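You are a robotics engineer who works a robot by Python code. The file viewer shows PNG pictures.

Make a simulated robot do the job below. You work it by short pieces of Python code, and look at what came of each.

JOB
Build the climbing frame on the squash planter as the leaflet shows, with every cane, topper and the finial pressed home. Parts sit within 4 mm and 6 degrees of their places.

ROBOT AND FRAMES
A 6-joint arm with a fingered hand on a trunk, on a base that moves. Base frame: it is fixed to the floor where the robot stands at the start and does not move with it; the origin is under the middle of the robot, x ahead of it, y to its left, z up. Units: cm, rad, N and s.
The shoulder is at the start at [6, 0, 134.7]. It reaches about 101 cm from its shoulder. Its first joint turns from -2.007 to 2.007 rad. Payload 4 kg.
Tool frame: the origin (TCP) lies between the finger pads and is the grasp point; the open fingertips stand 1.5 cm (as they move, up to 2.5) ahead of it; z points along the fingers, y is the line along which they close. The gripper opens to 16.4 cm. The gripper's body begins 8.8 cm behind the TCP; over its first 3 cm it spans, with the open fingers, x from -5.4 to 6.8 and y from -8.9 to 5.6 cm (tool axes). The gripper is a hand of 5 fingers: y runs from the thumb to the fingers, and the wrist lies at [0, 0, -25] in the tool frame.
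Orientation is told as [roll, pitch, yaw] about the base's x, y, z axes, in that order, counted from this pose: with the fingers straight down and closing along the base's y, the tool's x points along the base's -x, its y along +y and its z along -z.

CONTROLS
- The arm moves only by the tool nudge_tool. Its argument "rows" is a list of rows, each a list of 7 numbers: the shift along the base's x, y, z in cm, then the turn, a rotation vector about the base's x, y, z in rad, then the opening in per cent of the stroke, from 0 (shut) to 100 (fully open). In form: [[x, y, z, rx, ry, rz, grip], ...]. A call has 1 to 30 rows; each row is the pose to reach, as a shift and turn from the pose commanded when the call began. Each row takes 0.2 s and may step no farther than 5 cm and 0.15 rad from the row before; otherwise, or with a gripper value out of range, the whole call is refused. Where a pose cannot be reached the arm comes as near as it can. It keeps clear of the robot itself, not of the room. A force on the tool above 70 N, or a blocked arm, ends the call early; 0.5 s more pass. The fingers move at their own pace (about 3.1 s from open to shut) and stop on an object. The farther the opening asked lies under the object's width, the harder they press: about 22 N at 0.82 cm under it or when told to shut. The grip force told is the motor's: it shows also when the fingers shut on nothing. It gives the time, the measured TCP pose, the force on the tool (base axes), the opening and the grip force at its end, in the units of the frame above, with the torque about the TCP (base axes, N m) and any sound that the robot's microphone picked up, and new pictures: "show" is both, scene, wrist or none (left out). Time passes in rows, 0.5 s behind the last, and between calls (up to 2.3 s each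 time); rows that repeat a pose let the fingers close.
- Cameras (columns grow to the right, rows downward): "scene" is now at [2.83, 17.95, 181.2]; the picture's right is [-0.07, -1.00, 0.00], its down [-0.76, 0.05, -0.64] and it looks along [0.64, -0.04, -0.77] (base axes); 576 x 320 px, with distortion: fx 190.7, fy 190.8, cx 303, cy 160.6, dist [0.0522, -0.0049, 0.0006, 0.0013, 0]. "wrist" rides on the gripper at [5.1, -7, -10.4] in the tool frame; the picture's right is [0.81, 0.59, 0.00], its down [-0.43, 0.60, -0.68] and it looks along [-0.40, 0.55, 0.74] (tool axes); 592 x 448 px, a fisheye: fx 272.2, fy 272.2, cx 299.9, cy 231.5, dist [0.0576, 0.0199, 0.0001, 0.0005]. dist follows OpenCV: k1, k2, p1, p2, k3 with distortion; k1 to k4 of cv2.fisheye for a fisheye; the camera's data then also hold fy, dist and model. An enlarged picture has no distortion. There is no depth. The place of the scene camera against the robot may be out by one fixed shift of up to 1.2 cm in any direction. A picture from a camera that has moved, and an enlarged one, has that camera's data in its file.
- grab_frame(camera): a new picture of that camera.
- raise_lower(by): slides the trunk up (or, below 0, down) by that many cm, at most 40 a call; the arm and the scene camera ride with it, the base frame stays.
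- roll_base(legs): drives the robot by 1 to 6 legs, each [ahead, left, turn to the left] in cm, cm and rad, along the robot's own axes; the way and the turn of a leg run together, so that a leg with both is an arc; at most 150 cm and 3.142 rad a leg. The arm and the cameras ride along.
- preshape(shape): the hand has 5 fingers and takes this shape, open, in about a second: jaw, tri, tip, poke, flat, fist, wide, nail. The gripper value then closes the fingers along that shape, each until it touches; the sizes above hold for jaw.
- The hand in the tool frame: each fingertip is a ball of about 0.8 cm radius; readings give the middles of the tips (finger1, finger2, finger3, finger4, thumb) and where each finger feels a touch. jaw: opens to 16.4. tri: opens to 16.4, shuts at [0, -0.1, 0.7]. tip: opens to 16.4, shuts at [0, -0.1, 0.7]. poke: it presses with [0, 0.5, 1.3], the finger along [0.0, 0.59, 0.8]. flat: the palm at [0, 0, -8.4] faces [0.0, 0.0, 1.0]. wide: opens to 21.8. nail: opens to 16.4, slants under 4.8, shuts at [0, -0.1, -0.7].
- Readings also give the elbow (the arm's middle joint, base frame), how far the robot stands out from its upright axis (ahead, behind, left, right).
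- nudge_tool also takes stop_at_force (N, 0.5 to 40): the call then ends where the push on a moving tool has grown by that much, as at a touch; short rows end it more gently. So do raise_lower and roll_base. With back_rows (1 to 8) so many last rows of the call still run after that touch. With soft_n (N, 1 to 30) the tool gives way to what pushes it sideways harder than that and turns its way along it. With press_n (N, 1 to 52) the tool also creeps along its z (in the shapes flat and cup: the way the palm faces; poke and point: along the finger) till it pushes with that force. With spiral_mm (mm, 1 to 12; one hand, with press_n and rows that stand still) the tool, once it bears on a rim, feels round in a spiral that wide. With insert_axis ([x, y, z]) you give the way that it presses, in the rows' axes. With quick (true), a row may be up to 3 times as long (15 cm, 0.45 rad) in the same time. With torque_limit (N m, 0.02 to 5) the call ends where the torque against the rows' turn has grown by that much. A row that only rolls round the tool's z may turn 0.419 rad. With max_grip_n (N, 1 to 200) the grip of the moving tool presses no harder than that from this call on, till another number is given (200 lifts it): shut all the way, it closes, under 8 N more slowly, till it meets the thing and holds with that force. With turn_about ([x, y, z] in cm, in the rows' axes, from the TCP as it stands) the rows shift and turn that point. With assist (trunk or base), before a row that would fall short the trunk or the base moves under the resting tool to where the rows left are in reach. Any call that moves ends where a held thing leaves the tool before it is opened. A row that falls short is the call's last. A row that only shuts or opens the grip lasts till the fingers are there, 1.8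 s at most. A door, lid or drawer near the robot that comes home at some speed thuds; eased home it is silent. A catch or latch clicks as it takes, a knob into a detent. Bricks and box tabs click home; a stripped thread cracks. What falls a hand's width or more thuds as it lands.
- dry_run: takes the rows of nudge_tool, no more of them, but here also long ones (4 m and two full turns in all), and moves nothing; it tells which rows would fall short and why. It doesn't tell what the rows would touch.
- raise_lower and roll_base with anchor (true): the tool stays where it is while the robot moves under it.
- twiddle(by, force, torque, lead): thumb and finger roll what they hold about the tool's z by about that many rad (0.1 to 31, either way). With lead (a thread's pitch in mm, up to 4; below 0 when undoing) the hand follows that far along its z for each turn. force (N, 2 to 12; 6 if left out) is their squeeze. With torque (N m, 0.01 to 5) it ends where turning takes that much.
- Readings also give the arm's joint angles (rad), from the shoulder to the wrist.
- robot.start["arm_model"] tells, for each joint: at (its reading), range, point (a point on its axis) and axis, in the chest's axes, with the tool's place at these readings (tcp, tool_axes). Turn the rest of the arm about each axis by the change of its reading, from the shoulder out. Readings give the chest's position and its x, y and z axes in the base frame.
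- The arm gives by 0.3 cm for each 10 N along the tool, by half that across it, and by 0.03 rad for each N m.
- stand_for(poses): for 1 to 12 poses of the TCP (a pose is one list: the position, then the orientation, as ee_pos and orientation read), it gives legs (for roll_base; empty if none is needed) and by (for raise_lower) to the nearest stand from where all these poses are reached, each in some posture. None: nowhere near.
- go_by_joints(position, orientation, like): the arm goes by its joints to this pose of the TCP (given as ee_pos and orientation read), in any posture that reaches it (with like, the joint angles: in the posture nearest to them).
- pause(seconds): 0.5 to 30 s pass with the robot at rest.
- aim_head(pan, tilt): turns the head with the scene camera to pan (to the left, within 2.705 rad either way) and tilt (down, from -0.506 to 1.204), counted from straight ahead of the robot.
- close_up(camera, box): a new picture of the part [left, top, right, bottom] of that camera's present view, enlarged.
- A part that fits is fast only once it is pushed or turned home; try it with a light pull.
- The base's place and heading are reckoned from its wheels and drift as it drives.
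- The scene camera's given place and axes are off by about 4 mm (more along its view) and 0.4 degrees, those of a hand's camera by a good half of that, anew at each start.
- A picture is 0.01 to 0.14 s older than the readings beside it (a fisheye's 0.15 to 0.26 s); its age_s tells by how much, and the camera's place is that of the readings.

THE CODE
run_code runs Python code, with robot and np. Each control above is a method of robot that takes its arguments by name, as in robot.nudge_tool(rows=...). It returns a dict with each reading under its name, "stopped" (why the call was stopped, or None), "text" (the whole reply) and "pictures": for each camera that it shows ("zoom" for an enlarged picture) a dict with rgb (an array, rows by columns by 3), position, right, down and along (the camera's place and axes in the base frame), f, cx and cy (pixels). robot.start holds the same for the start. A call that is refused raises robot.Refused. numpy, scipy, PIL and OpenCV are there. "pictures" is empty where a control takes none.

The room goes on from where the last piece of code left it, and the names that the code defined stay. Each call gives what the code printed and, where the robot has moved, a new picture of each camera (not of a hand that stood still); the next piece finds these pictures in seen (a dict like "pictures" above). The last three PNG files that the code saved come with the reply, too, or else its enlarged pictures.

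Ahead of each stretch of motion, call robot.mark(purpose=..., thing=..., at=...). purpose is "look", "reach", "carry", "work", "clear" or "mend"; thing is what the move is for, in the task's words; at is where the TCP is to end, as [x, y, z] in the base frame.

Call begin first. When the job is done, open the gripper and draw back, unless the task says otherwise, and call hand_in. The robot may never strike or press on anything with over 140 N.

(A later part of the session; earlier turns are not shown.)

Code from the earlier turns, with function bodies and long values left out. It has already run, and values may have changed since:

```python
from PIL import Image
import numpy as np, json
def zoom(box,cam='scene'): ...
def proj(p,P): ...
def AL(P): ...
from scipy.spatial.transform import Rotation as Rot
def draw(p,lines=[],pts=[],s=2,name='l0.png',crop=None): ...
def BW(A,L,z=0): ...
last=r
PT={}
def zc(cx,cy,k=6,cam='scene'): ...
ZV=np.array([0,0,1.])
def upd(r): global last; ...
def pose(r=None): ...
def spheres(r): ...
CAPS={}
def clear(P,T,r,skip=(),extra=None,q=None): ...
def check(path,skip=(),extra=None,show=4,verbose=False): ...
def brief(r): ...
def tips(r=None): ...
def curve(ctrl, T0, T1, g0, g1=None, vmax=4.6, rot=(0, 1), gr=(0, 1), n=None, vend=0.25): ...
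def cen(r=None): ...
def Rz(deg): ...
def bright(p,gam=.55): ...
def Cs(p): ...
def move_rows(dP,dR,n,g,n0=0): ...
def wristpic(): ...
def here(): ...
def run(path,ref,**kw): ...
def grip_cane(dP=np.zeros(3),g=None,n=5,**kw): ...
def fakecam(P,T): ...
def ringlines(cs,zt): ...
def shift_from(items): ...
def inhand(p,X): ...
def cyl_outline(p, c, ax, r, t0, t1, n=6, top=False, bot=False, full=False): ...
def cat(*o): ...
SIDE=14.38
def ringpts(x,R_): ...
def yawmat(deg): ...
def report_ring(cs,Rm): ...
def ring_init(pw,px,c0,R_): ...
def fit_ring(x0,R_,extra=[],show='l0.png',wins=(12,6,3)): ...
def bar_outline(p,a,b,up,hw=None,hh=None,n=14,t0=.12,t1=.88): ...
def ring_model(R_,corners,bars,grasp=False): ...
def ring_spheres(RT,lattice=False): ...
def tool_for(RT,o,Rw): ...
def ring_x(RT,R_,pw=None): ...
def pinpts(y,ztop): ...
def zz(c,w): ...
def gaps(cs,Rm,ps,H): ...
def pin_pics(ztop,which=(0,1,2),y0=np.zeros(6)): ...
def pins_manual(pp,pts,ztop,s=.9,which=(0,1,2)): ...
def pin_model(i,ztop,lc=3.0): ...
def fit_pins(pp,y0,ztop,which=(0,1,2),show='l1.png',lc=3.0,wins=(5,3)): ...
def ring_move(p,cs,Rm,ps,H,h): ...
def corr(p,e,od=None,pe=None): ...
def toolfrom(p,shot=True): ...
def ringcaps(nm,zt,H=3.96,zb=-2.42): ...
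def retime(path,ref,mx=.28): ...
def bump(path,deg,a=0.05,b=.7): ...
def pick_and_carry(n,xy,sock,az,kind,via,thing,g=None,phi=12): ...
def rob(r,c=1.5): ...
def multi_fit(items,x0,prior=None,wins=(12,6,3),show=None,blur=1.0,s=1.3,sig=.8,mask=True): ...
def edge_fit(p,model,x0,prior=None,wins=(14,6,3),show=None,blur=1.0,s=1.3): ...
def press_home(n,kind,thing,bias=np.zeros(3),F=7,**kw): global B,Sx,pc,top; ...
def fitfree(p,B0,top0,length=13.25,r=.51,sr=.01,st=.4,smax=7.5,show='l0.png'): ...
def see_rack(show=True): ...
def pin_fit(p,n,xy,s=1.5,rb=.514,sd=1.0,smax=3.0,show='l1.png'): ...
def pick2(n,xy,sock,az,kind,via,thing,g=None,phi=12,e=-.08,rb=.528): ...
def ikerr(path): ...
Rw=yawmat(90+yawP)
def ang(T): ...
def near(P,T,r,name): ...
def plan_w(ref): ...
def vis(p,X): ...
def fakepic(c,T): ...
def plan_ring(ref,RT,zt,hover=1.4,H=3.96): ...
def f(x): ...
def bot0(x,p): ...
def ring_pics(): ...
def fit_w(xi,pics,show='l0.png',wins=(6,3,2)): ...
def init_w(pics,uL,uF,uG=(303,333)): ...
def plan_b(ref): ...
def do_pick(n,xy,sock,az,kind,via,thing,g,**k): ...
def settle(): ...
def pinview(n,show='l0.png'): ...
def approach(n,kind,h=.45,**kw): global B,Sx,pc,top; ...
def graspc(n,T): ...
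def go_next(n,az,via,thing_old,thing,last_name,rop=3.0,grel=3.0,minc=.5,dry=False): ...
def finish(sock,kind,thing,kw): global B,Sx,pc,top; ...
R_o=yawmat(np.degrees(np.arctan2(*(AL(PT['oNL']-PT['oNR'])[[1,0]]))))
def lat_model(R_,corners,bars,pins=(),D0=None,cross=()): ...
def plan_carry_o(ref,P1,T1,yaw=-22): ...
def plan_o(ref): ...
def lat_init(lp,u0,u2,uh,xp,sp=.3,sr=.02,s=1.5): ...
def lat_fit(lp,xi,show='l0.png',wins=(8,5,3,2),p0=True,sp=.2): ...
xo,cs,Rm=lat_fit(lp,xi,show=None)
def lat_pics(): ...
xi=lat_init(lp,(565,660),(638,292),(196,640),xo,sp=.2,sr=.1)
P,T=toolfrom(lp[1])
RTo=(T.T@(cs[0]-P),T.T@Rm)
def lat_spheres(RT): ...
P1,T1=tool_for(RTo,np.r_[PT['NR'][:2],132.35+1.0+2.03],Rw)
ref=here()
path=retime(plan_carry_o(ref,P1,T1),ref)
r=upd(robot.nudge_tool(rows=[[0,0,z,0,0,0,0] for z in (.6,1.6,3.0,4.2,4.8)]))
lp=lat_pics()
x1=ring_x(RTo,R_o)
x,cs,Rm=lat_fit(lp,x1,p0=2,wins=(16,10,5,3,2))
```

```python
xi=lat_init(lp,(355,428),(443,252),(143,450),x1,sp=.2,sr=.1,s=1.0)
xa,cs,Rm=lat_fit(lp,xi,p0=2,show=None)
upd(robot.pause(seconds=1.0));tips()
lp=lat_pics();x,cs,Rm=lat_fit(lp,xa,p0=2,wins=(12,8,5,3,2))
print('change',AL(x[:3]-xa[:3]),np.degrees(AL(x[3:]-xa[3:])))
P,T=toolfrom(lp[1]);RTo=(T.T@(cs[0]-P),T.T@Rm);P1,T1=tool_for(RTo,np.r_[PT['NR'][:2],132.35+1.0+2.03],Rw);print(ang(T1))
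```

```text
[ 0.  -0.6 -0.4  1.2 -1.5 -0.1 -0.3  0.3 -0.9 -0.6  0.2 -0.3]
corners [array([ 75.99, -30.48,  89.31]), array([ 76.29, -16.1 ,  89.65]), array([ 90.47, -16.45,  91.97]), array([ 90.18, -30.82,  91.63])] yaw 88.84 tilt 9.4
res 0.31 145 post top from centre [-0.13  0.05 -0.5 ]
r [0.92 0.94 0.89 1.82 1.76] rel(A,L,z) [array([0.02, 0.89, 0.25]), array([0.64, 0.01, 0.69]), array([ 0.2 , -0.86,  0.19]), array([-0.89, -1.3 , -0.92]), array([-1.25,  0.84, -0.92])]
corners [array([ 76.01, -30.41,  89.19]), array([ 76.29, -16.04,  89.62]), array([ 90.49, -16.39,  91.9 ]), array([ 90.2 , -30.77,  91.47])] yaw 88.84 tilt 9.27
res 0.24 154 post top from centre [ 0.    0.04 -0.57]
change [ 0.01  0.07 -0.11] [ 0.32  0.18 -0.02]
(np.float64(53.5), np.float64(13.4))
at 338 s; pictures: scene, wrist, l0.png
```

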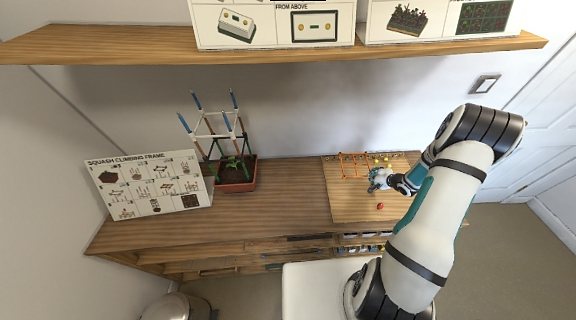

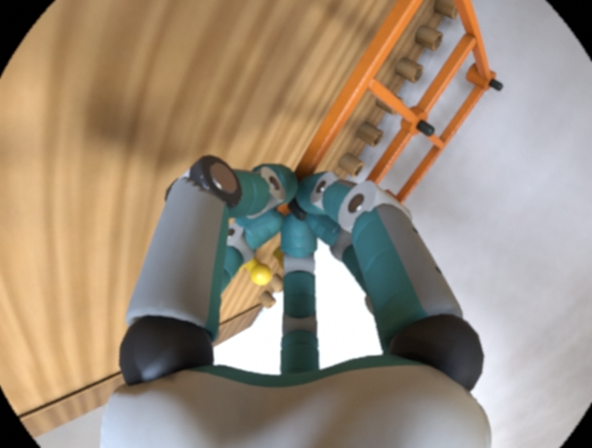

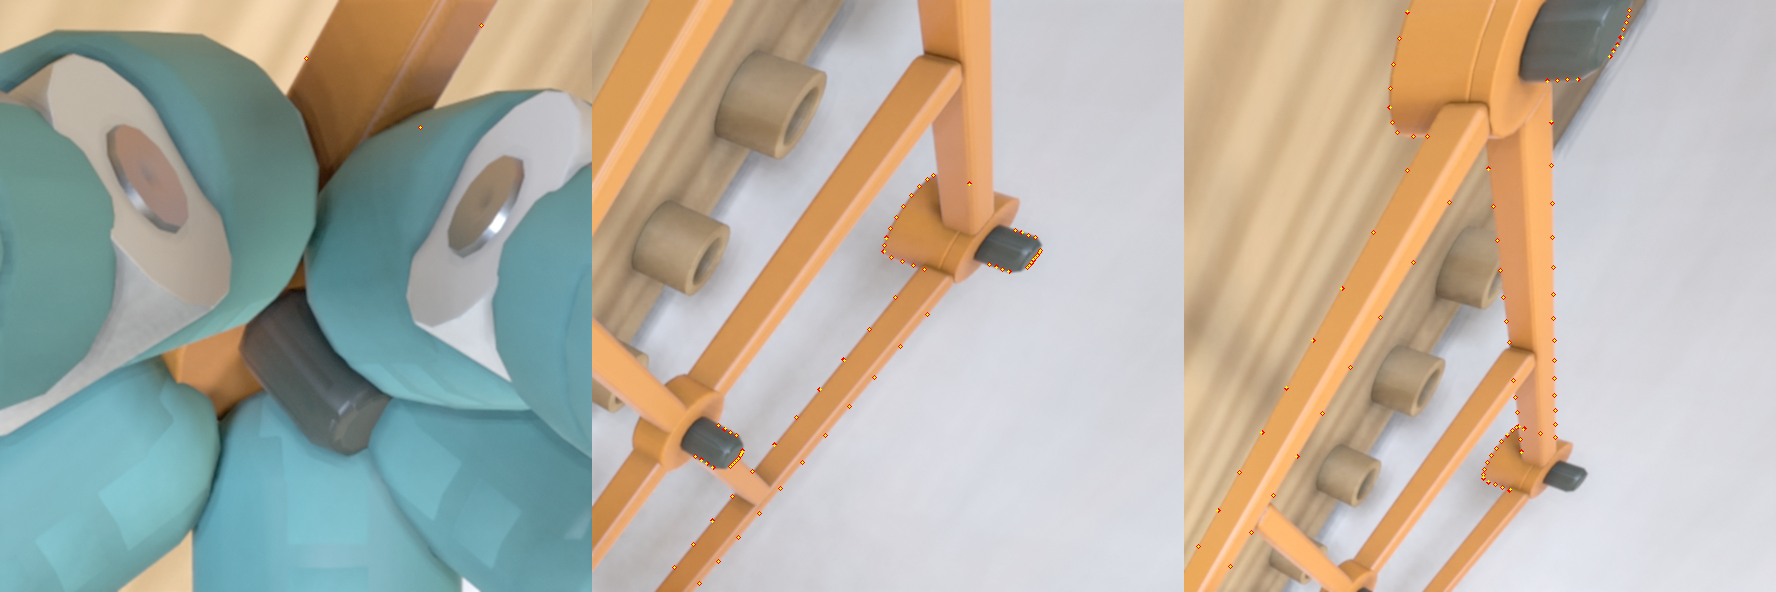

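```python
_sph=spheres
def spheres(r):
    S=_sph(r);a=np.radians(np.arange(0,360,18.))
    return np.r_[S,[[4.6*np.cos(t),4.6*np.sin(t),z,1.0] for t in a for z in(-9.8,-11.2,-12.5)]]
def pitchup(deg): return Rot.from_rotvec(-np.radians(deg)*Rw[:,0]).as_matrix()@Rw
print(AL(-pitchup(5)[:,1]))
for tl,h in ((7,1.0),(5,.4),(4,.3),(3,-.2),(2,-.6),(0,-1.0),(0,-1.42)):
    Rt=pitchup(tl);P1,T1=tool_for(RTo,np.r_[PT['NR'][:2],132.35+h]+2.03*Rt[:,2],Rt);print(tl,h,ang(T1),round(clear(P1,T1,1.6)['shelf'],2))
Rt=pitchup(7.5);P1,T1=tool_for(RTo,np.r_[PT['NR'][:2],132.35+1.0]+2.03*Rt[:,2],Rt)
def plan_carry_o(ref,P1,T1,yaw=-22):
    P,T=ref;c0=P+.7*T[:,2];cg=P1+.7*T1[:,2]
    pa=curve([c0,c0+BW(-.5,3,4),BW(73,-6,102),BW(71,10,116),BW(70.5,11.5,134),BW(72.5,19,cg[2]+.9),cg+BW(-1.3,-4,.5),cg],T,T1,0,rot=(.1,.8),vend=.2)
    return bump(pa,yaw,a=.05,b=1.0)
ref=here();path=retime(plan_carry_o(ref,P1,T1),ref);Q=check(path,extra=lat_spheres(RTo),show=8)
for P,T,g in path[-9:]:
    c=clear(P,T,1.6,(),lat_spheres(RTo));print(AL(P),sorted([(round(float(v),1),k) for k,v in c.items()])[:3])
```

```text
[ 1.   -0.02  0.09]
7 1.0 (np.float64(46.7), np.float64(11.5)) 1.17
5 0.4 (np.float64(48.7), np.float64(11.9)) 1.07
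4 0.3 (np.float64(49.6), np.float64(12.2)) 0.94
3 -0.2 (np.float64(50.6), np.float64(12.5)) 1.05
2 -0.6 (np.float64(51.6), np.float64(12.8)) 1.01
0 -1.0 (np.float64(53.5), np.float64(13.4)) 0.83
0 -1.42 (np.float64(53.5), np.float64(13.4)) 1.04
rows 27 max dq 0.27 ik err 0.0 min|q5| 0.37 q end [-0.78  0.2   1.57  2.57 -0.79 -1.67] clear [('bNL', (0.9, 26)), ('bNR', (0.9, 26)), ('shelf', (1.3, 26)), ('bFL', (2.8, 26)), ('bFR', (2.8, 26)), ('bench', (5.7, 0)), ('R2NR', (6.1, 18)), ('wall', (6.3, 26))]
[ 70.26  10.84 125.76] [(6.1, 'R2NR'), (6.7, 'bNR'), (7.0, 'R2bar0')]
[ 70.23  11.5  130.18] [(5.9, 'bNR'), (6.8, 'R2NR'), (8.4, 'R2bar0')]
[ 70.51  13.2  134.27] [(4.2, 'bNR'), (7.2, 'shelf'), (7.7, 'bFR')]
[ 71.45  16.84 136.44] [(1.9, 'bNR'), (4.7, 'bFR'), (5.1, 'shelf')]
[ 72.63  21.06 137.12] [(3.1, 'bNR'), (3.7, 'shelf'), (3.9, 'bFR')]
[ 73.88  25.33 137.05] [(2.9, 'shelf'), (3.0, 'bNR'), (4.8, 'bFR')]
[ 74.88  28.6  136.82] [(2.2, 'shelf'), (2.6, 'bNR'), (3.2, 'bNL')]
[ 75.6  30.9 136.6] [(1.4, 'bNL'), (1.4, 'bNR'), (1.6, 'shelf')]
[ 76.03  32.22 136.44] [(0.9, 'bNL'), (0.9, 'bNR'), (1.3, 'shelf')]
at 338 s; pictures: none, as the robot has not moved
```

```python
ref=here();P,T=ref;c0=P+.7*T[:,2];cg=P1+.7*T1[:,2]
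Tm=Rz(-16)@T1;cm=BW(70.6,12,cg[2]+.2)
path=retime(bump(curve([c0,c0+BW(-.5,3,4),BW(73,-6,102),BW(71,10,116),BW(70.6,11.7,130),cm],T,Tm,0,rot=(.05,.8),vend=.25),-13,a=.05,b=.95),ref)
Q=check(path,extra=lat_spheres(RTo),show=5)
if ikerr(path)<.02:
    r=run(path,ref);settle();tips()
    lp=lat_pics();x1=ring_x(RTo,R_o);x,cs,Rm=lat_fit(lp,x1,p0=2,wins=(16,10,5,3,2))
    print('change',AL(x[:3]-x1[:3]),np.degrees(AL(x[3:]-x1[3:])))
```

```text
rows 24 max dq 0.27 ik err 0.0 min|q5| 0.4 q end [-0.61 -0.21  2.02  2.5  -0.82 -1.53] clear [('bNR', (5.5, 22)), ('bench', (5.6, 0)), ('wall', (5.9, 8)), ('shelf', (6.0, 23)), ('R2NR', (6.0, 19))]
t 344.2 stopped None tipsC [ 70.6   11.74 136.28] F(A,L,z) [ 0.22  0.   -0.1 ] w 1.61 gf 11.5 q [-0.59 -0.23  2.02  2.5  -0.81 -1.55]
    touch: [[0.59, -0.14, 0.98], [0.28, 0.44, 0.49], [-0.24, 0.31, 0.62], [-1.12, -0.73, 1.06], [-0.08, -1.25, 0.63]]
    joints allow a turn about the tool's z of: [4.538, -1.396]
r [0.92 0.82 0.89 1.71 1.66] rel(A,L,z) [array([0.27, 0.85, 0.22]), array([ 0.46, -0.06,  0.7 ]), array([-0.04, -0.87,  0.21]), array([-1.31, -0.86, -0.74]), array([-1.09,  0.9 , -0.88])]
corners [array([ 70.5 ,  11.99, 135.78]), array([ 74.82,  25.7 , 135.76]), array([ 88.44,  21.41, 137.42]), array([ 84.12,   7.69, 137.44])] yaw 72.49 tilt 6.63
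res 0.32 102 post top from centre [-0.02  0.2  -0.45]
change [-0.02  0.18  0.12] [ 0.02  1.09 -0.67]
at 345 s; pictures: scene, wrist, l0.png
```

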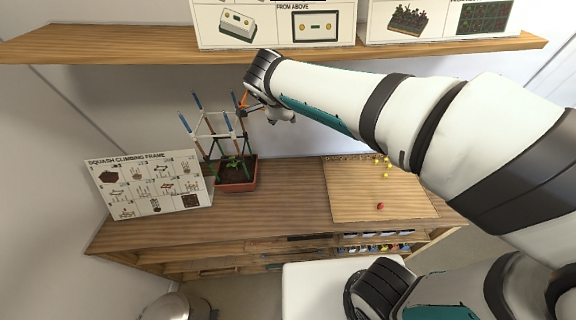

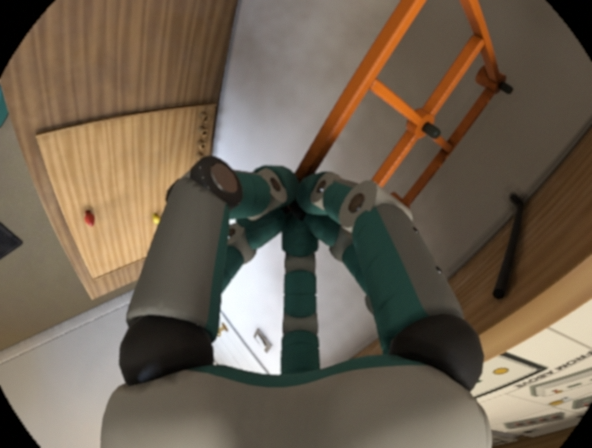

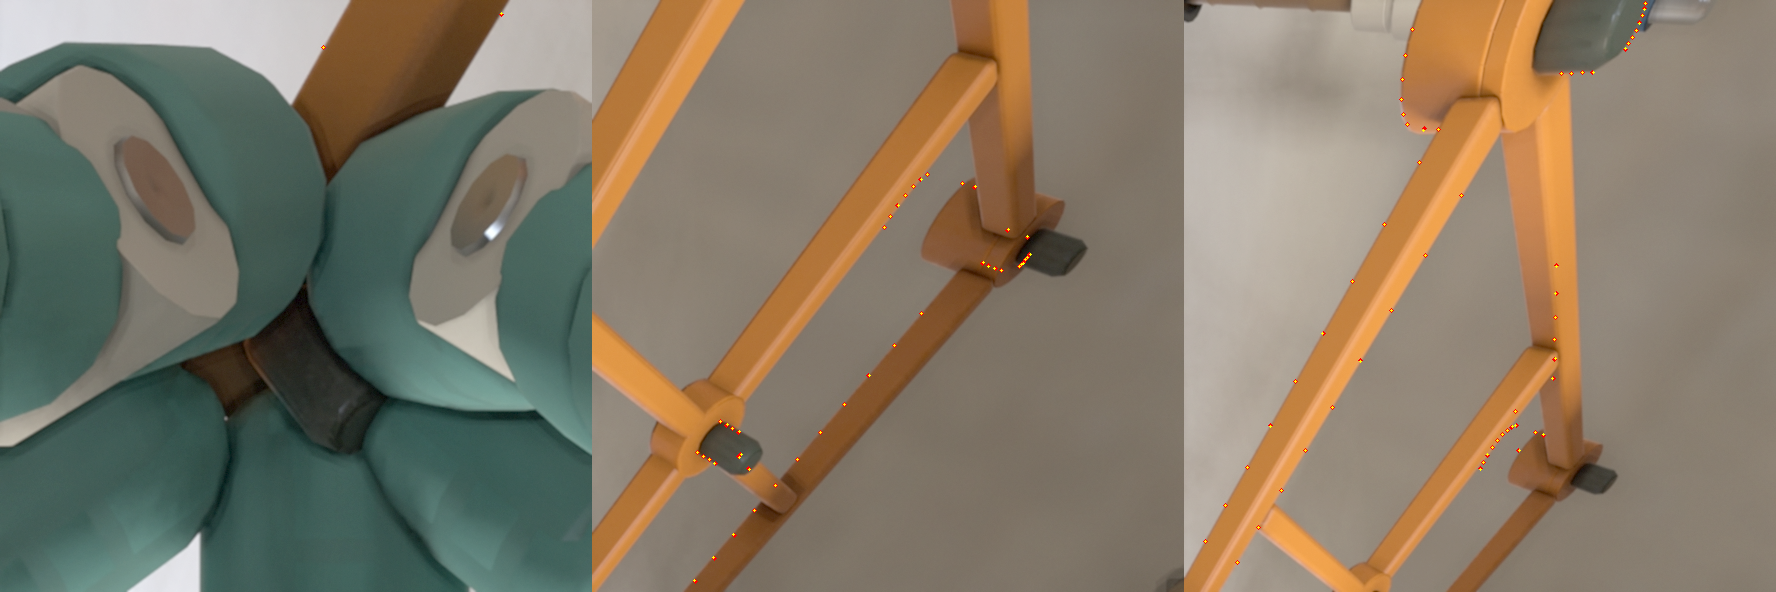

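```python
xi=lat_init(lp,(355,428),(484,261),(158,460),x1,sp=.2,sr=.1,s=1.0)
x,cs,Rm=lat_fit(lp,xi,p0=2)
print('change',AL(x[:3]-x1[:3]),np.degrees(AL(x[3:]-x1[3:])))
P,T=toolfrom(lp[1]);RTo=(T.T@(cs[0]-P),T.T@Rm)
for tl,h in ((10,1.0),(7,.4),(5,0),(4,-.3),(3,-.5),(2,-.8),(0,-1.0),(0,-1.42)):
    Rt=pitchup(tl);P1,T1=tool_for(RTo,np.r_[PT['NR'][:2],132.35+h]+2.03*Rt[:,2],Rt);print(tl,h,ang(T1),round(clear(P1,T1,1.6)['shelf'],2))
```

```text
[-0.1 -0.5  0.   0.9 -0.7 -0.1  0.1  0.2 -0.5  0.1  0.1 -0.3]
corners [array([ 70.53,  11.84, 135.71]), array([ 74.55,  25.65, 135.89]), array([ 88.12,  21.66, 138.46]), array([ 84.1 ,   7.86, 138.28])] yaw 73.78 tilt 10.34
res 0.23 149 post top from centre [ 0.01  0.06 -0.52]
change [0.02 0.03 0.05] [ 0.34 -2.7   0.57]
10 1.0 (np.float64(46.5), np.float64(10.1)) 1.38
7 0.4 (np.float64(49.4), np.float64(10.7)) 1.05
5 0 (np.float64(51.4), np.float64(11.2)) 0.94
4 -0.3 (np.float64(52.3), np.float64(11.5)) 0.81
3 -0.5 (np.float64(53.3), np.float64(11.8)) 0.68
2 -0.8 (np.float64(54.3), np.float64(12.1)) 0.65
0 -1.0 (np.float64(56.2), np.float64(12.7)) 0.28
0 -1.42 (np.float64(56.2), np.float64(12.7)) 0.44
at 345 s; pictures: l0.png
```

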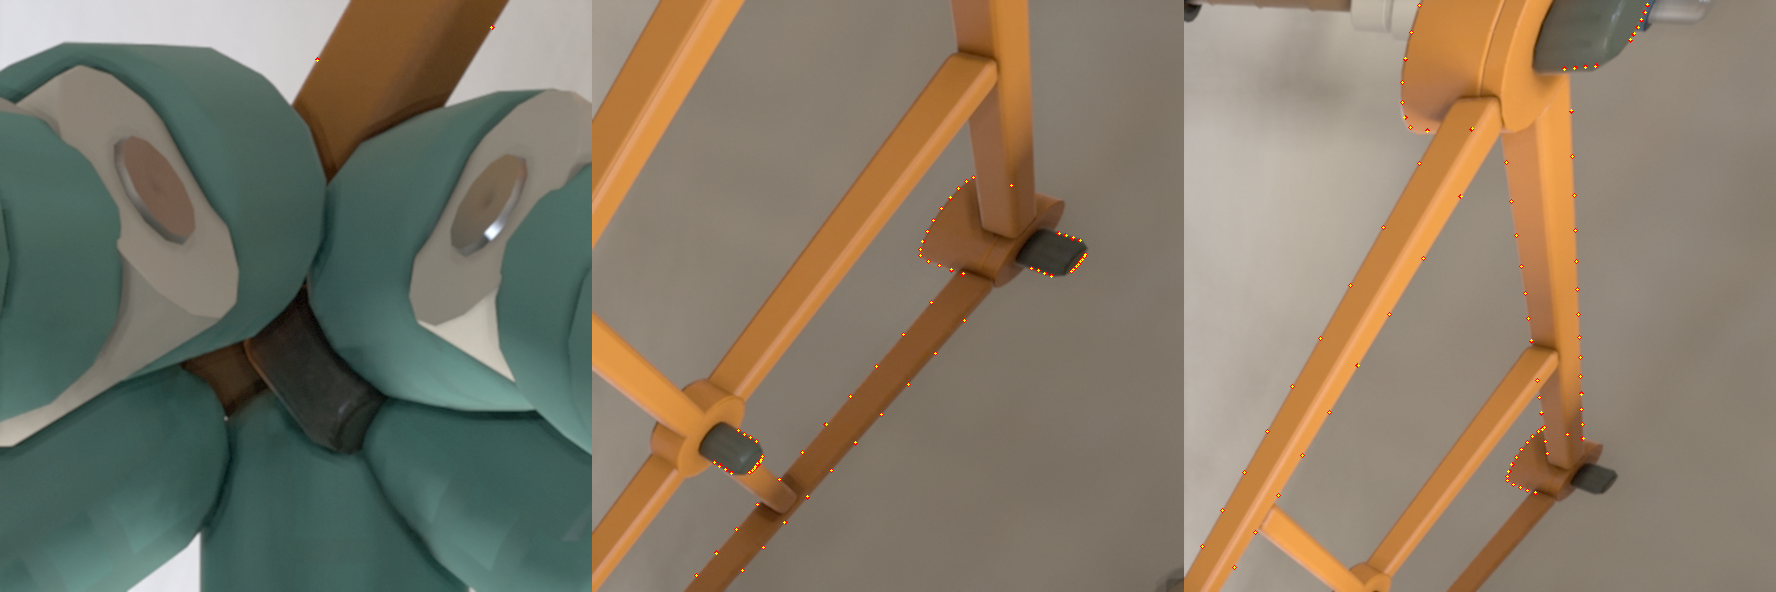

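```python
Rt=pitchup(9.5);P1,T1=tool_for(RTo,np.r_[PT['NR'][:2],132.35+1.0]+2.03*Rt[:,2],Rt);cg=P1+.7*T1[:,2]
ref=here();P,T=ref;c0=P+.7*T[:,2]
path=curve([c0,BW(72.3,19,cg[2]+.9),cg+BW(-1.5,-4,.5),cg],T,T1,0,vmax=3.6,rot=(0,.9),vend=.2)
Q=check(path,extra=lat_spheres(RTo),show=6)
r=run(path,ref);settle();tips()
lp=lat_pics();x1=ring_x(RTo,R_o);cs,Rm=ringpts(x1,R_o);ps,_=pinpts(np.zeros(6),132.35)
pw=wristpic();draw(bright(Cs(pw)),[[p_,p_-8*ZV] for p_ in ps],[c+1.08*Rm[:,2] for c in cs],1.6,'l0.png')
Image.fromarray(np.hstack([bright(p_)['rgb'] for p_ in lp])).save('l1.png')
```

```text
rows 9 max dq 0.07 ik err 0.0 min|q5| 0.78 q end [-0.78  0.21  1.56  2.57 -0.8  -1.68] clear [('bNL', (0.9, 8)), ('bNR', (0.9, 8)), ('shelf', (1.3, 8)), ('bFL', (3.3, 8)), ('bFR', (3.3, 8)), ('wall', (6.4, 8))]
t 347.6 stopped None tipsC [ 76.61  32.59 135.72] F(A,L,z) [ 0.32 -0.26  0.1 ] w 1.6 gf 11.4 q [-0.78  0.21  1.55  2.58 -0.81 -1.68]
    touch: [[0.62, -0.17, 0.92], [0.38, 0.44, 0.51], [-0.21, 0.26, 0.58], [-1.17, -0.78, 1.08], [-0.06, -1.23, 0.71]]
    joints allow a turn about the tool's z of: [4.538, -1.222]
r [0.92 0.82 0.89 1.67 1.66] rel(A,L,z) [array([0.04, 0.9 , 0.21]), array([0.47, 0.07, 0.69]), array([ 0.2 , -0.85,  0.21]), array([-1.04, -1.22, -0.61]), array([-1.3 ,  0.57, -0.87])]
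at 348 s; pictures: scene, wrist, l0.png, l1.png
```

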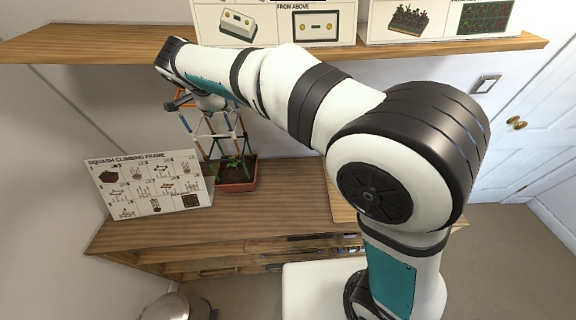

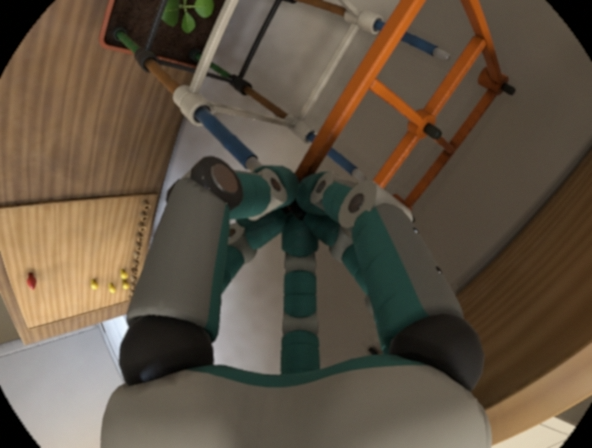

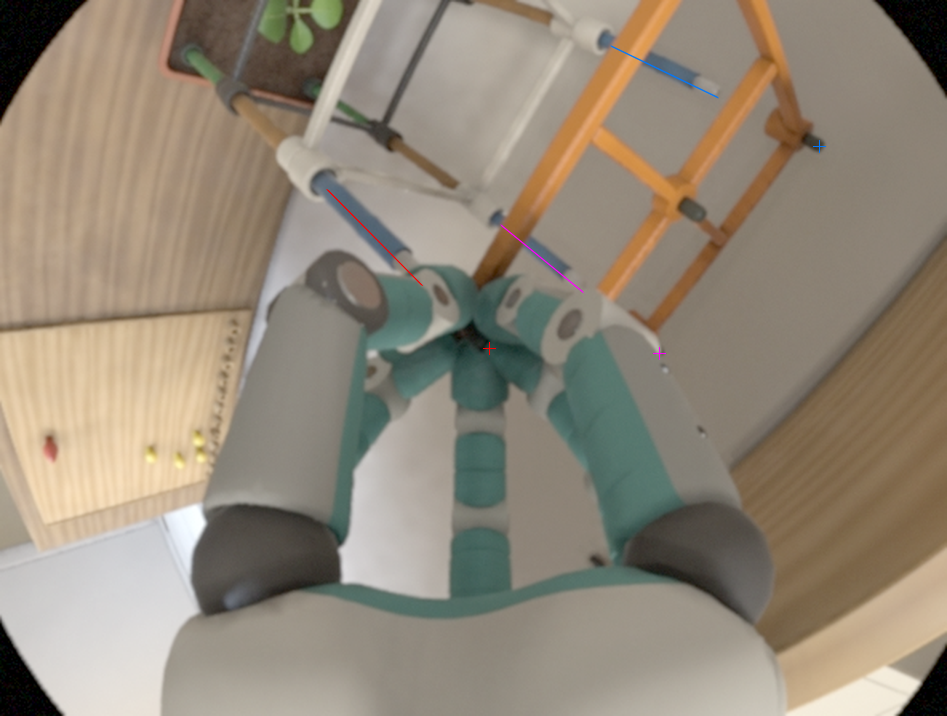

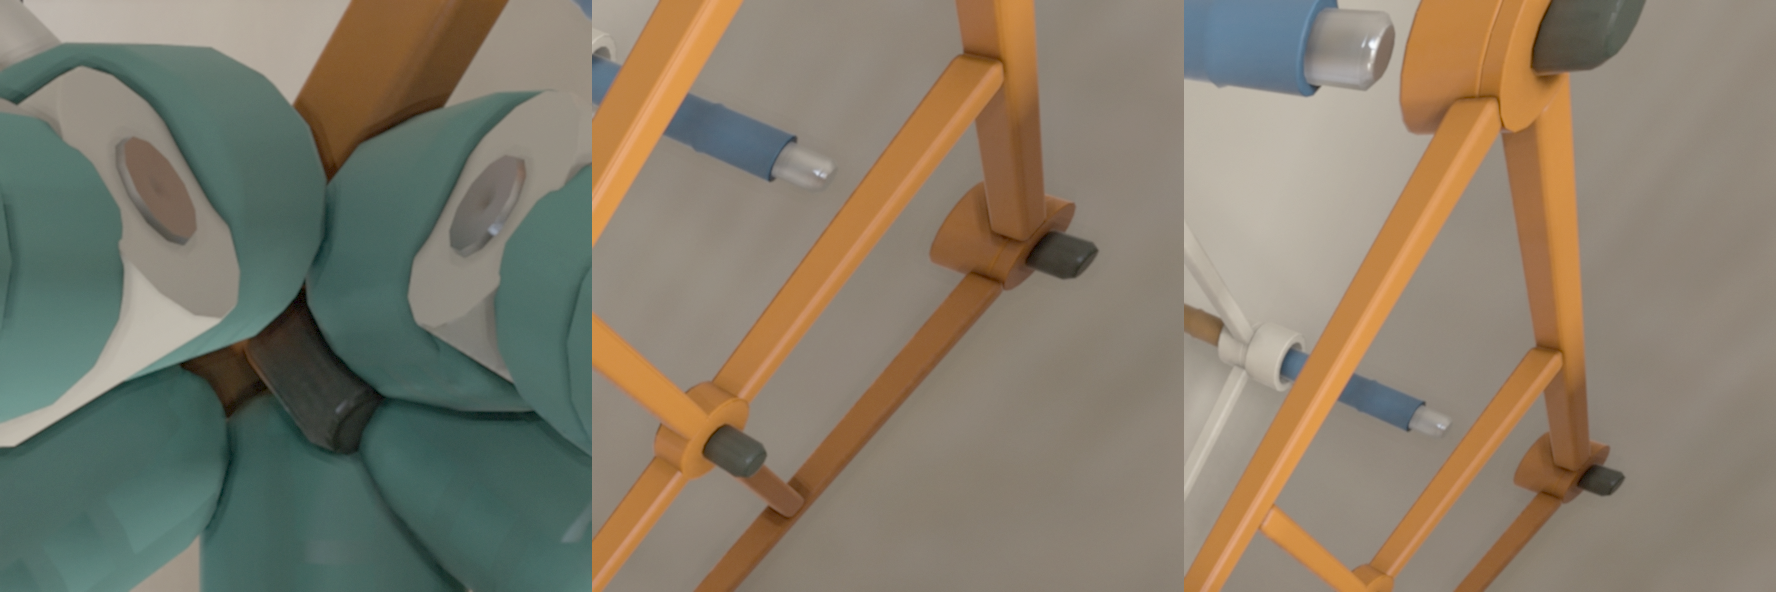

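```python
xi=lat_init(lp,(355,428),(497,263),(163,463),x1,sp=.2,sr=.1,s=1.0)
x,cs,Rm=lat_fit(lp,xi,p0=2)
print('change',AL(x[:3]-x1[:3]),np.degrees(AL(x[3:]-x1[3:])))
pNR=Cs(zoom([205,115,275,185],'wrist'));pFR=Cs(zoom([310,130,380,200],'wrist'))
Image.fromarray(np.hstack([bright(pNR)['rgb'],bright(pFR)['rgb']])).save('l1.png')
```

```text
[-0.1 -0.3  0.1  0.7 -0.5 -0.4 -0.2  0.1 -0.2  0.   0.  -0.2]
corners [array([ 76.58,  32.69, 135.21]), array([ 76.75,  47.07, 135.23]), array([ 90.89,  46.9 , 137.82]), array([ 90.72,  32.52, 137.8 ])] yaw 89.33 tilt 10.38
res 0.2 148 post top from centre [ 0.01  0.02 -0.54]
change [ 0.02 -0.03 -0.02] [ 0.02 -1.    0.19]
at 348 s; pictures: l0.png, l1.png
```

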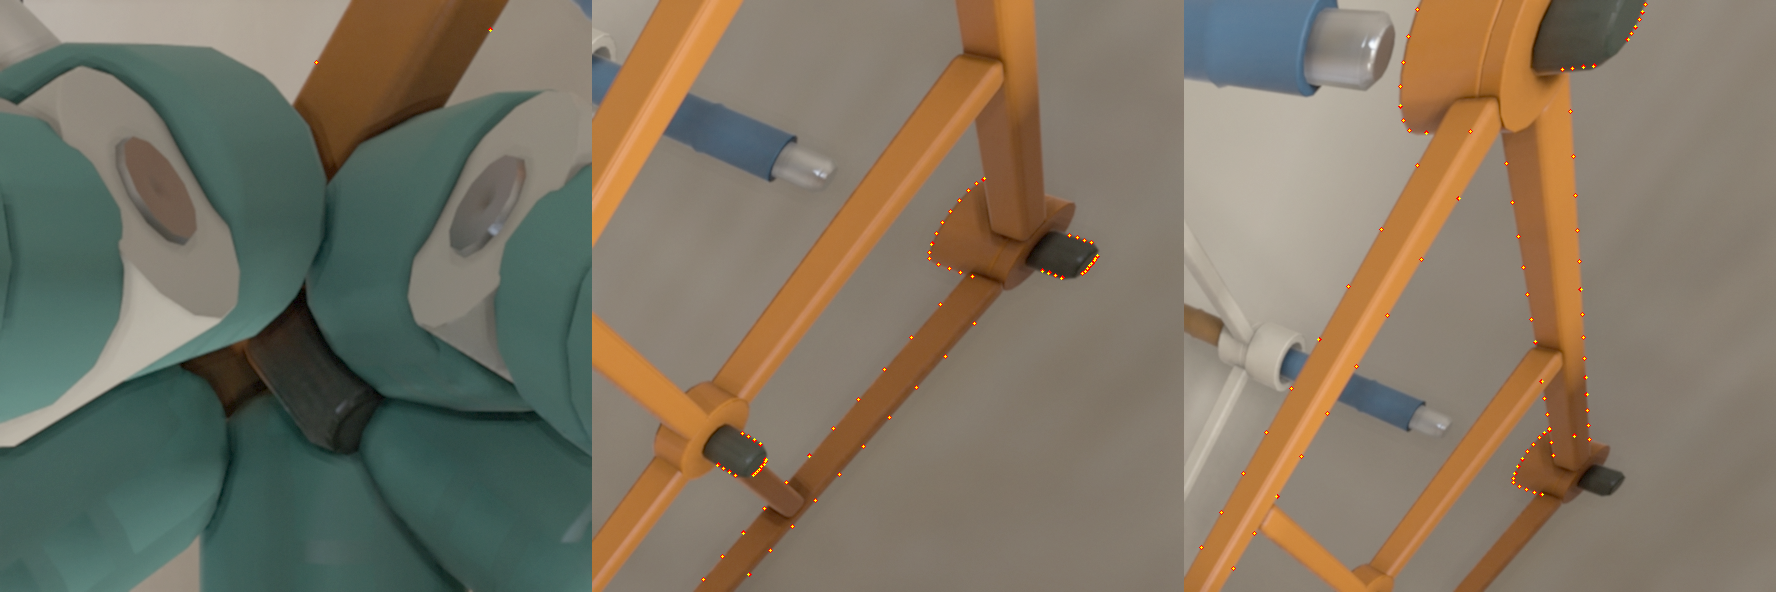

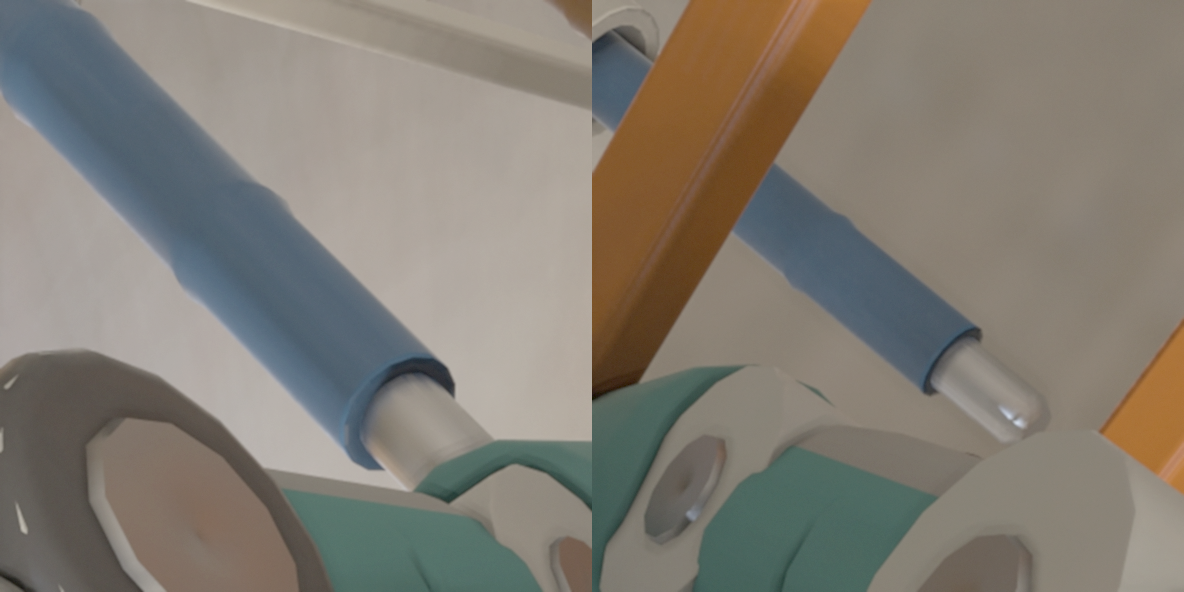

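```python
pp=[pNR,lp[2],lp[1],pFR];W4=(0,1,2,3)
y0=pins_manual(pp,[(None,(401,413)),((196,48),(136,45)),((236,175),(194,159)),((446,426),(362,362))],132.35,s=1.0,which=W4)
y,ps,Rp=fit_pins(pp,y0,132.35,which=W4,wins=(4,2.5),lc=2.0)
gaps(cs,Rm,ps,2.03)
```

```text
manual [ 0.02  0.19 -0.12] [ 0.46 -0.23 -0.21] [ 0.3 -0.   0.2  0.3 -0.5 -0.7  0.8  0.7 -0.6 -0.7 -1.2  0.1  1.3 -0.2 -0.2  0.4 -0.3  1.  -0.8 -0.7]
pins seen - map [0.04 0.18 0.01] [ 0.39 -0.63 -0.3 ] res 0.31 62
sleeve mouth - pin top [array([0.09, 0.22, 0.76]), array([0.14, 0.22, 0.96]), array([-0.09,  0.18,  3.55]), array([-0.14,  0.18,  3.35])]
at 348 s; pictures: l1.png
```

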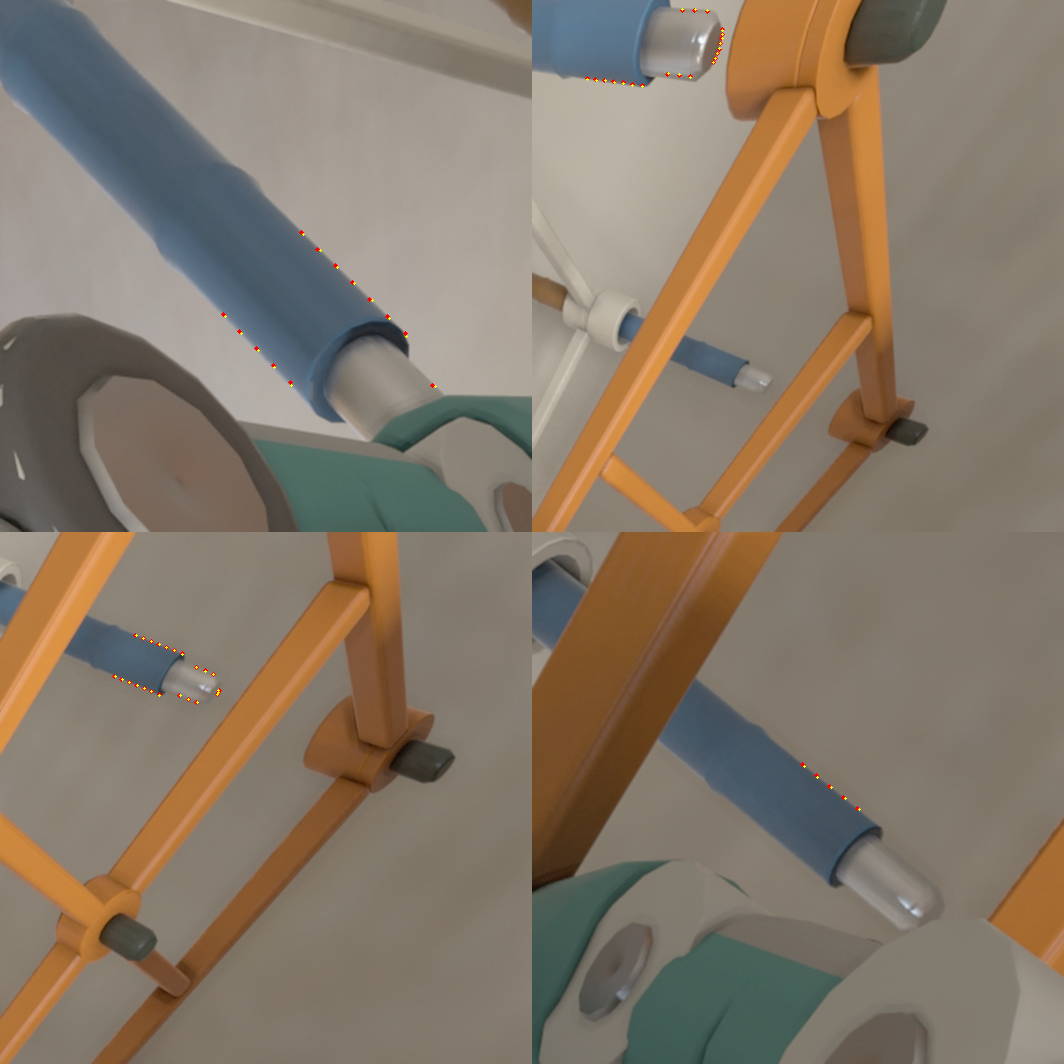

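```python
def lat_goal(p,cs,Rm,ps,h,tl):
    P,T=toolfrom(p);e1=ps[1]-ps[0];e1[2]*=.6;e1/=np.linalg.norm(e1);e2=np.cross(ZV,e1);e2/=np.linalg.norm(e2);R0=np.stack([e1,e2,np.cross(e1,e2)],1)
    Rt=Rot.from_rotvec(-np.radians(tl)*e1).as_matrix()@R0;dR=Rt@Rm.T;m0=cs[0]-2.03*Rm[:,2]
    dP=ps[0]+h*ZV+dR@(P-m0)-P
    print('h',h,'tilt',tl,AL(dP),np.degrees(AL(Rot.from_matrix(dR).as_rotvec())),'shelf',round(clear(P+dP,dR@T,1.6)['shelf'],2));return dP,dR
P,T=toolfrom(lp[1]);RTo=(T.T@(cs[0]-P),T.T@Rm);yw=y.copy()
for h,tl in ((-.3,6),(-.8,4.5),(-1.3,3.5),(-1.42,0)): lat_goal(lp[1],cs,Rm,ps,h,tl)
dP,dR=lat_goal(lp[1],cs,Rm,ps,.25,8)
robot.mark(purpose='work',thing='orange lattice',at=(pose()[0]+dP-1.6*ZV).tolist())
r=upd(robot.nudge_tool(rows=move_rows(dP,dR,3,0),stop_at_force=4));brief(r);settle()
def lat_meas(yw,x1=None):
    lp=lat_pics();x1=ring_x(RTo,R_o);x,cs,Rm=lat_fit(lp,x1,p0=2,wins=(12,8,5,3,2));print('change',AL(x[:3]-x1[:3]),np.degrees(AL(x[3:]-x1[3:])))
    pw=wristpic();ps,_=pinpts(yw,132.35);pNR=zz(proj(Cs(pw),ps[0]-2.5*ZV),70);pFR=zz(proj(Cs(pw),ps[3]-2.5*ZV),70)
    pp=[pNR,lp[2],lp[1],pFR];y,ps,Rp=fit_pins(pp,yw,132.35,which=W4,wins=(9,5,3,2.5),lc=2.0);gaps(cs,Rm,ps,2.03);return lp,pp,x,cs,Rm,y,ps
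lp,pp,x,cs,Rm,y,ps=lat_meas(yw)
```

```text
h -0.3 tilt 6 [ 0.14 -0.2  -1.01] [-0.46  4.39  0.16] shelf 0.97
h -0.8 tilt 4.5 [ 0.22 -0.2  -1.49] [-0.44  5.89  0.16] shelf 0.87
h -1.3 tilt 3.5 [ 0.28 -0.2  -1.98] [-0.43  6.89  0.15] shelf 1.0
h -1.42 tilt 0 [ 0.47 -0.2  -2.08] [-0.4  10.39  0.14] shelf 0.07
h 0.25 tilt 8 [ 0.03 -0.2  -0.48] [-0.48  2.39  0.17] shelf 1.04
t 349.1 stopped None tipsC [ 76.61  32.26 135.3 ] F(A,L,z) [-0.17 -0.58 -1.3 ] w 1.6 gf 10.6 q [-0.77  0.22  1.53  2.63 -0.84 -1.73]
    touch: [[0.68, -0.18, 0.91], [0.28, 0.36, 0.53], [-0.3, 0.27, 0.66], [-1.21, -0.77, 1.03], [-0.17, -1.24, 0.67]]
    joints allow a turn about the tool's z of: [4.712, -1.222]
corners [array([ 76.56,  32.25, 134.77]), array([ 76.73,  46.63, 134.62]), array([ 90.96,  46.49, 136.69]), array([ 90.79,  32.11, 136.84])] yaw 89.33 tilt 8.3
res 0.23 149 post top from centre [ 0.01  0.01 -0.56]
change [ 0.02 -0.   -0.01] [ 0.02 -0.09 -0.01]
pins seen - map [0.09 0.01 0.11] [ 0.41 -0.39  0.16] res 0.21 45
sleeve mouth - pin top [array([-0.04, -0.06,  0.22]), array([ 0.01, -0.06,  0.14]), array([-0.14, -0.09,  2.29]), array([-0.19, -0.09,  2.37])]
at 350 s; pictures: scene, wrist, l0.png, l1.png
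```

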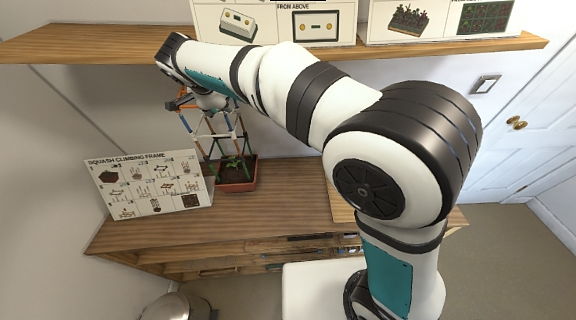

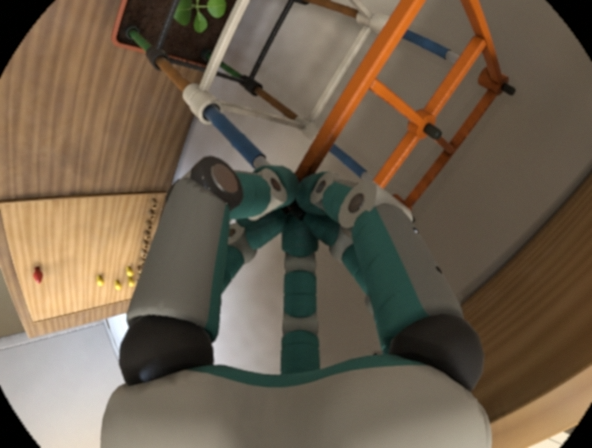

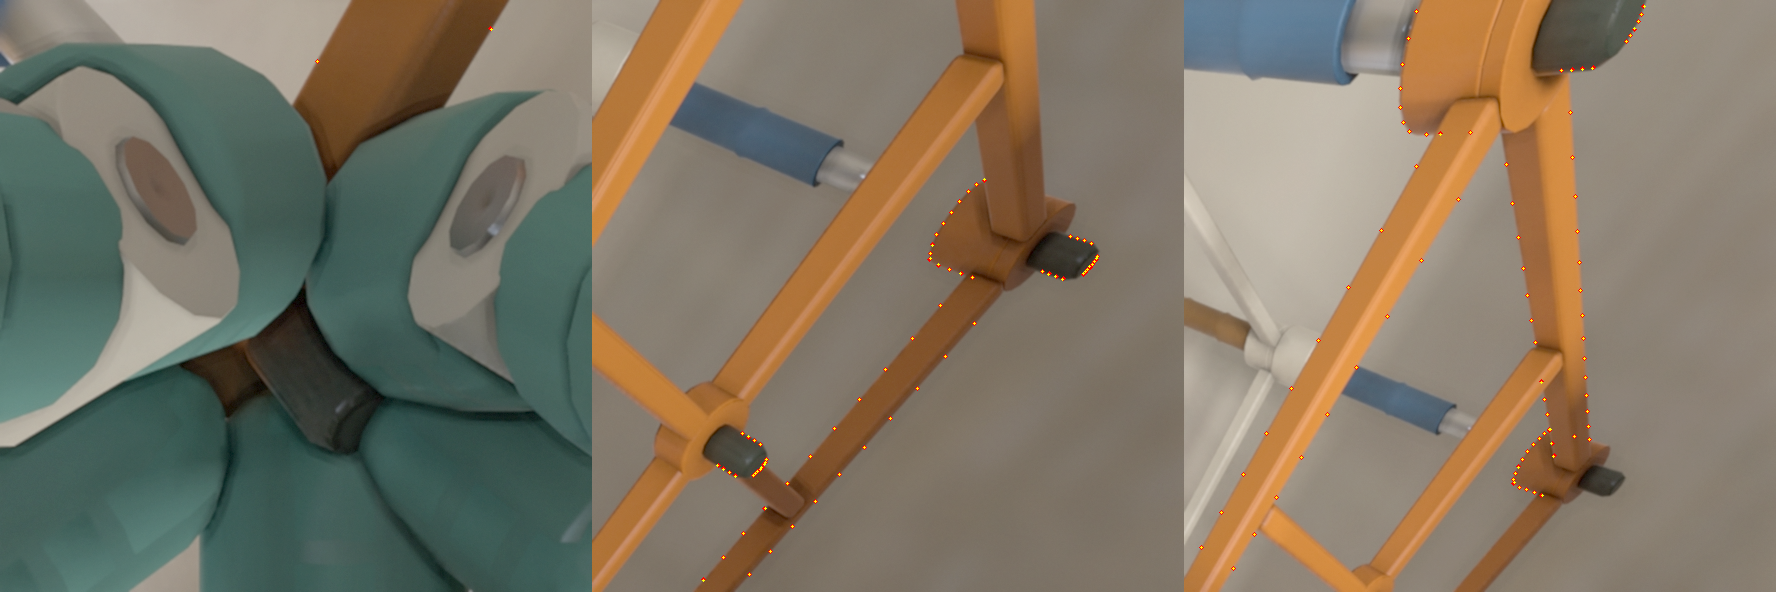

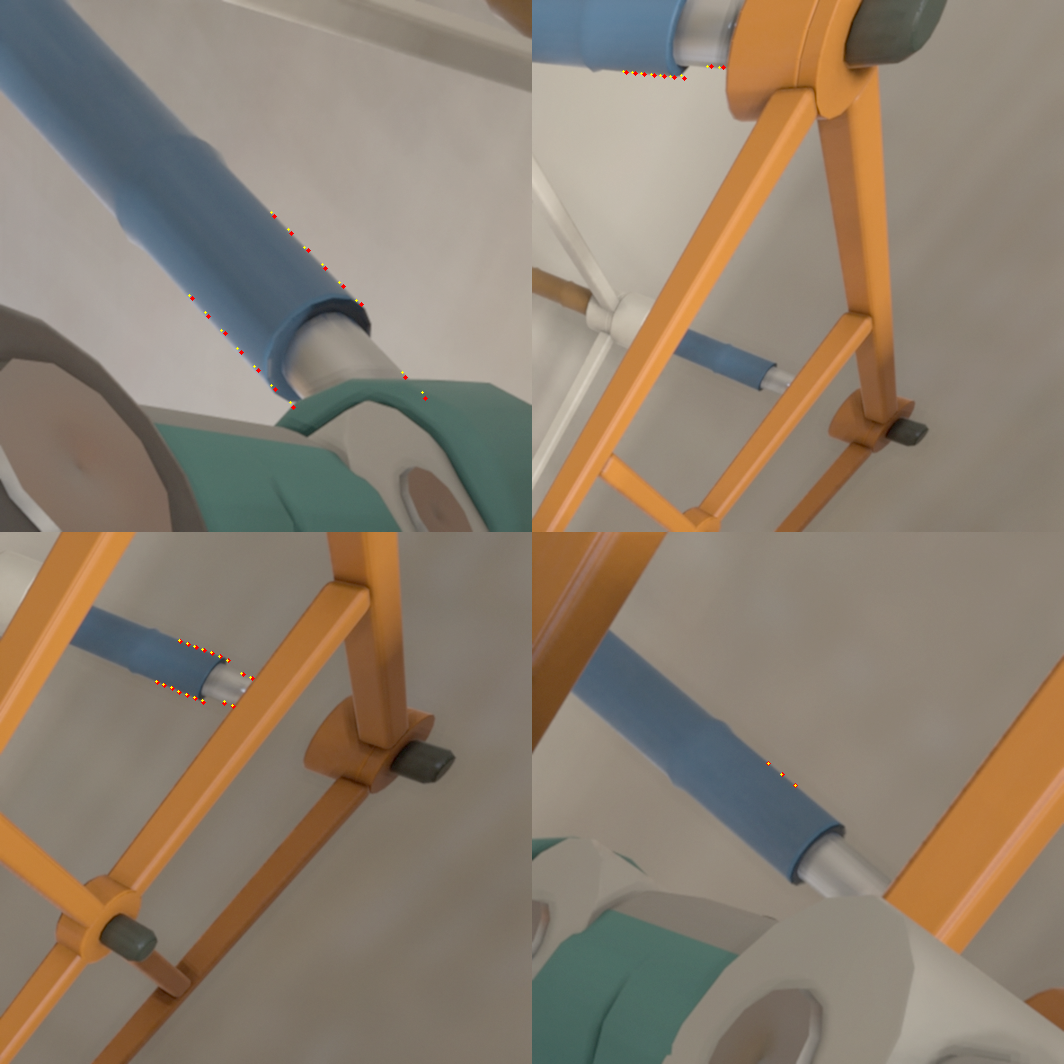

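```python
rows=[]
for h,tl in ((0,7.6),(-.25,6.6),(-.5,5.6),(-.75,4.6),(-1.0,3.7),(-1.25,2.9),(-1.5,2.3),(-1.75,2.0)):
    dP,dR=lat_goal(lp[1],cs,Rm,ps,h,tl);rows.append([float(v) for v in np.r_[dP,Rot.from_matrix(dR).as_rotvec(),0]])
z0=cen()[2];r=upd(robot.nudge_tool(rows=rows,stop_at_force=5));brief(r);print(z0-cen()[2]);settle();tips()
P,T=toolfrom(lp[1]);RTo=(T.T@(cs[0]-P),T.T@Rm);yw=y.copy()
lp=lat_pics();pFR=zc(375,195,5,'wrist')
Image.fromarray(np.hstack([bright(p_)['rgb'] for p_ in (lp[1],lp[2],pFR)])).save('l2.png')
```

```text
h 0 tilt 7.6 [ 0.08  0.04 -0.21] [0.44 0.67 0.2 ] shelf 1.05
h -0.25 tilt 6.6 [ 0.14  0.04 -0.45] [0.45 1.67 0.19] shelf 1.02
h -0.5 tilt 5.6 [ 0.19  0.03 -0.69] [0.46 2.67 0.18] shelf 0.87
h -0.75 tilt 4.6 [ 0.24  0.03 -0.93] [0.47 3.67 0.18] shelf 0.76
h -1.0 tilt 3.7 [ 0.29  0.03 -1.17] [0.48 4.57 0.17] shelf 0.73
h -1.25 tilt 2.9 [ 0.34  0.03 -1.41] [0.49 5.37 0.16] shelf 0.74
h -1.5 tilt 2.3 [ 0.37  0.03 -1.66] [0.5  5.97 0.16] shelf 0.65
h -1.75 tilt 2.0 [ 0.39  0.03 -1.91] [0.5  6.27 0.16] shelf 0.68
t 351.7 stopped None tipsC [ 76.81  32.35 133.33] F(A,L,z) [-0.63  0.08 -1.  ] w 1.61 gf 10.5 q [-0.74  0.27  1.47  2.77 -0.9  -1.83]
    touch: [[0.63, -0.25, 0.82], [0.29, 0.36, 0.51], [-0.34, 0.31, 0.58], [-1.21, -0.85, 1.13], [-0.13, -1.21, 0.73]]
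    joints allow a turn about the tool's z of: [4.712, -1.047]
1.9963126434381309
r [0.92 0.82 0.87 1.67 1.66] rel(A,L,z) [array([0.07, 0.9 , 0.2 ]), array([0.57, 0.07, 0.61]), array([ 0.4 , -0.74,  0.23]), array([-1.12, -1.22, -0.45]), array([-1.42,  0.57, -0.66])]
at 352 s; pictures: scene, wrist, l2.png
```

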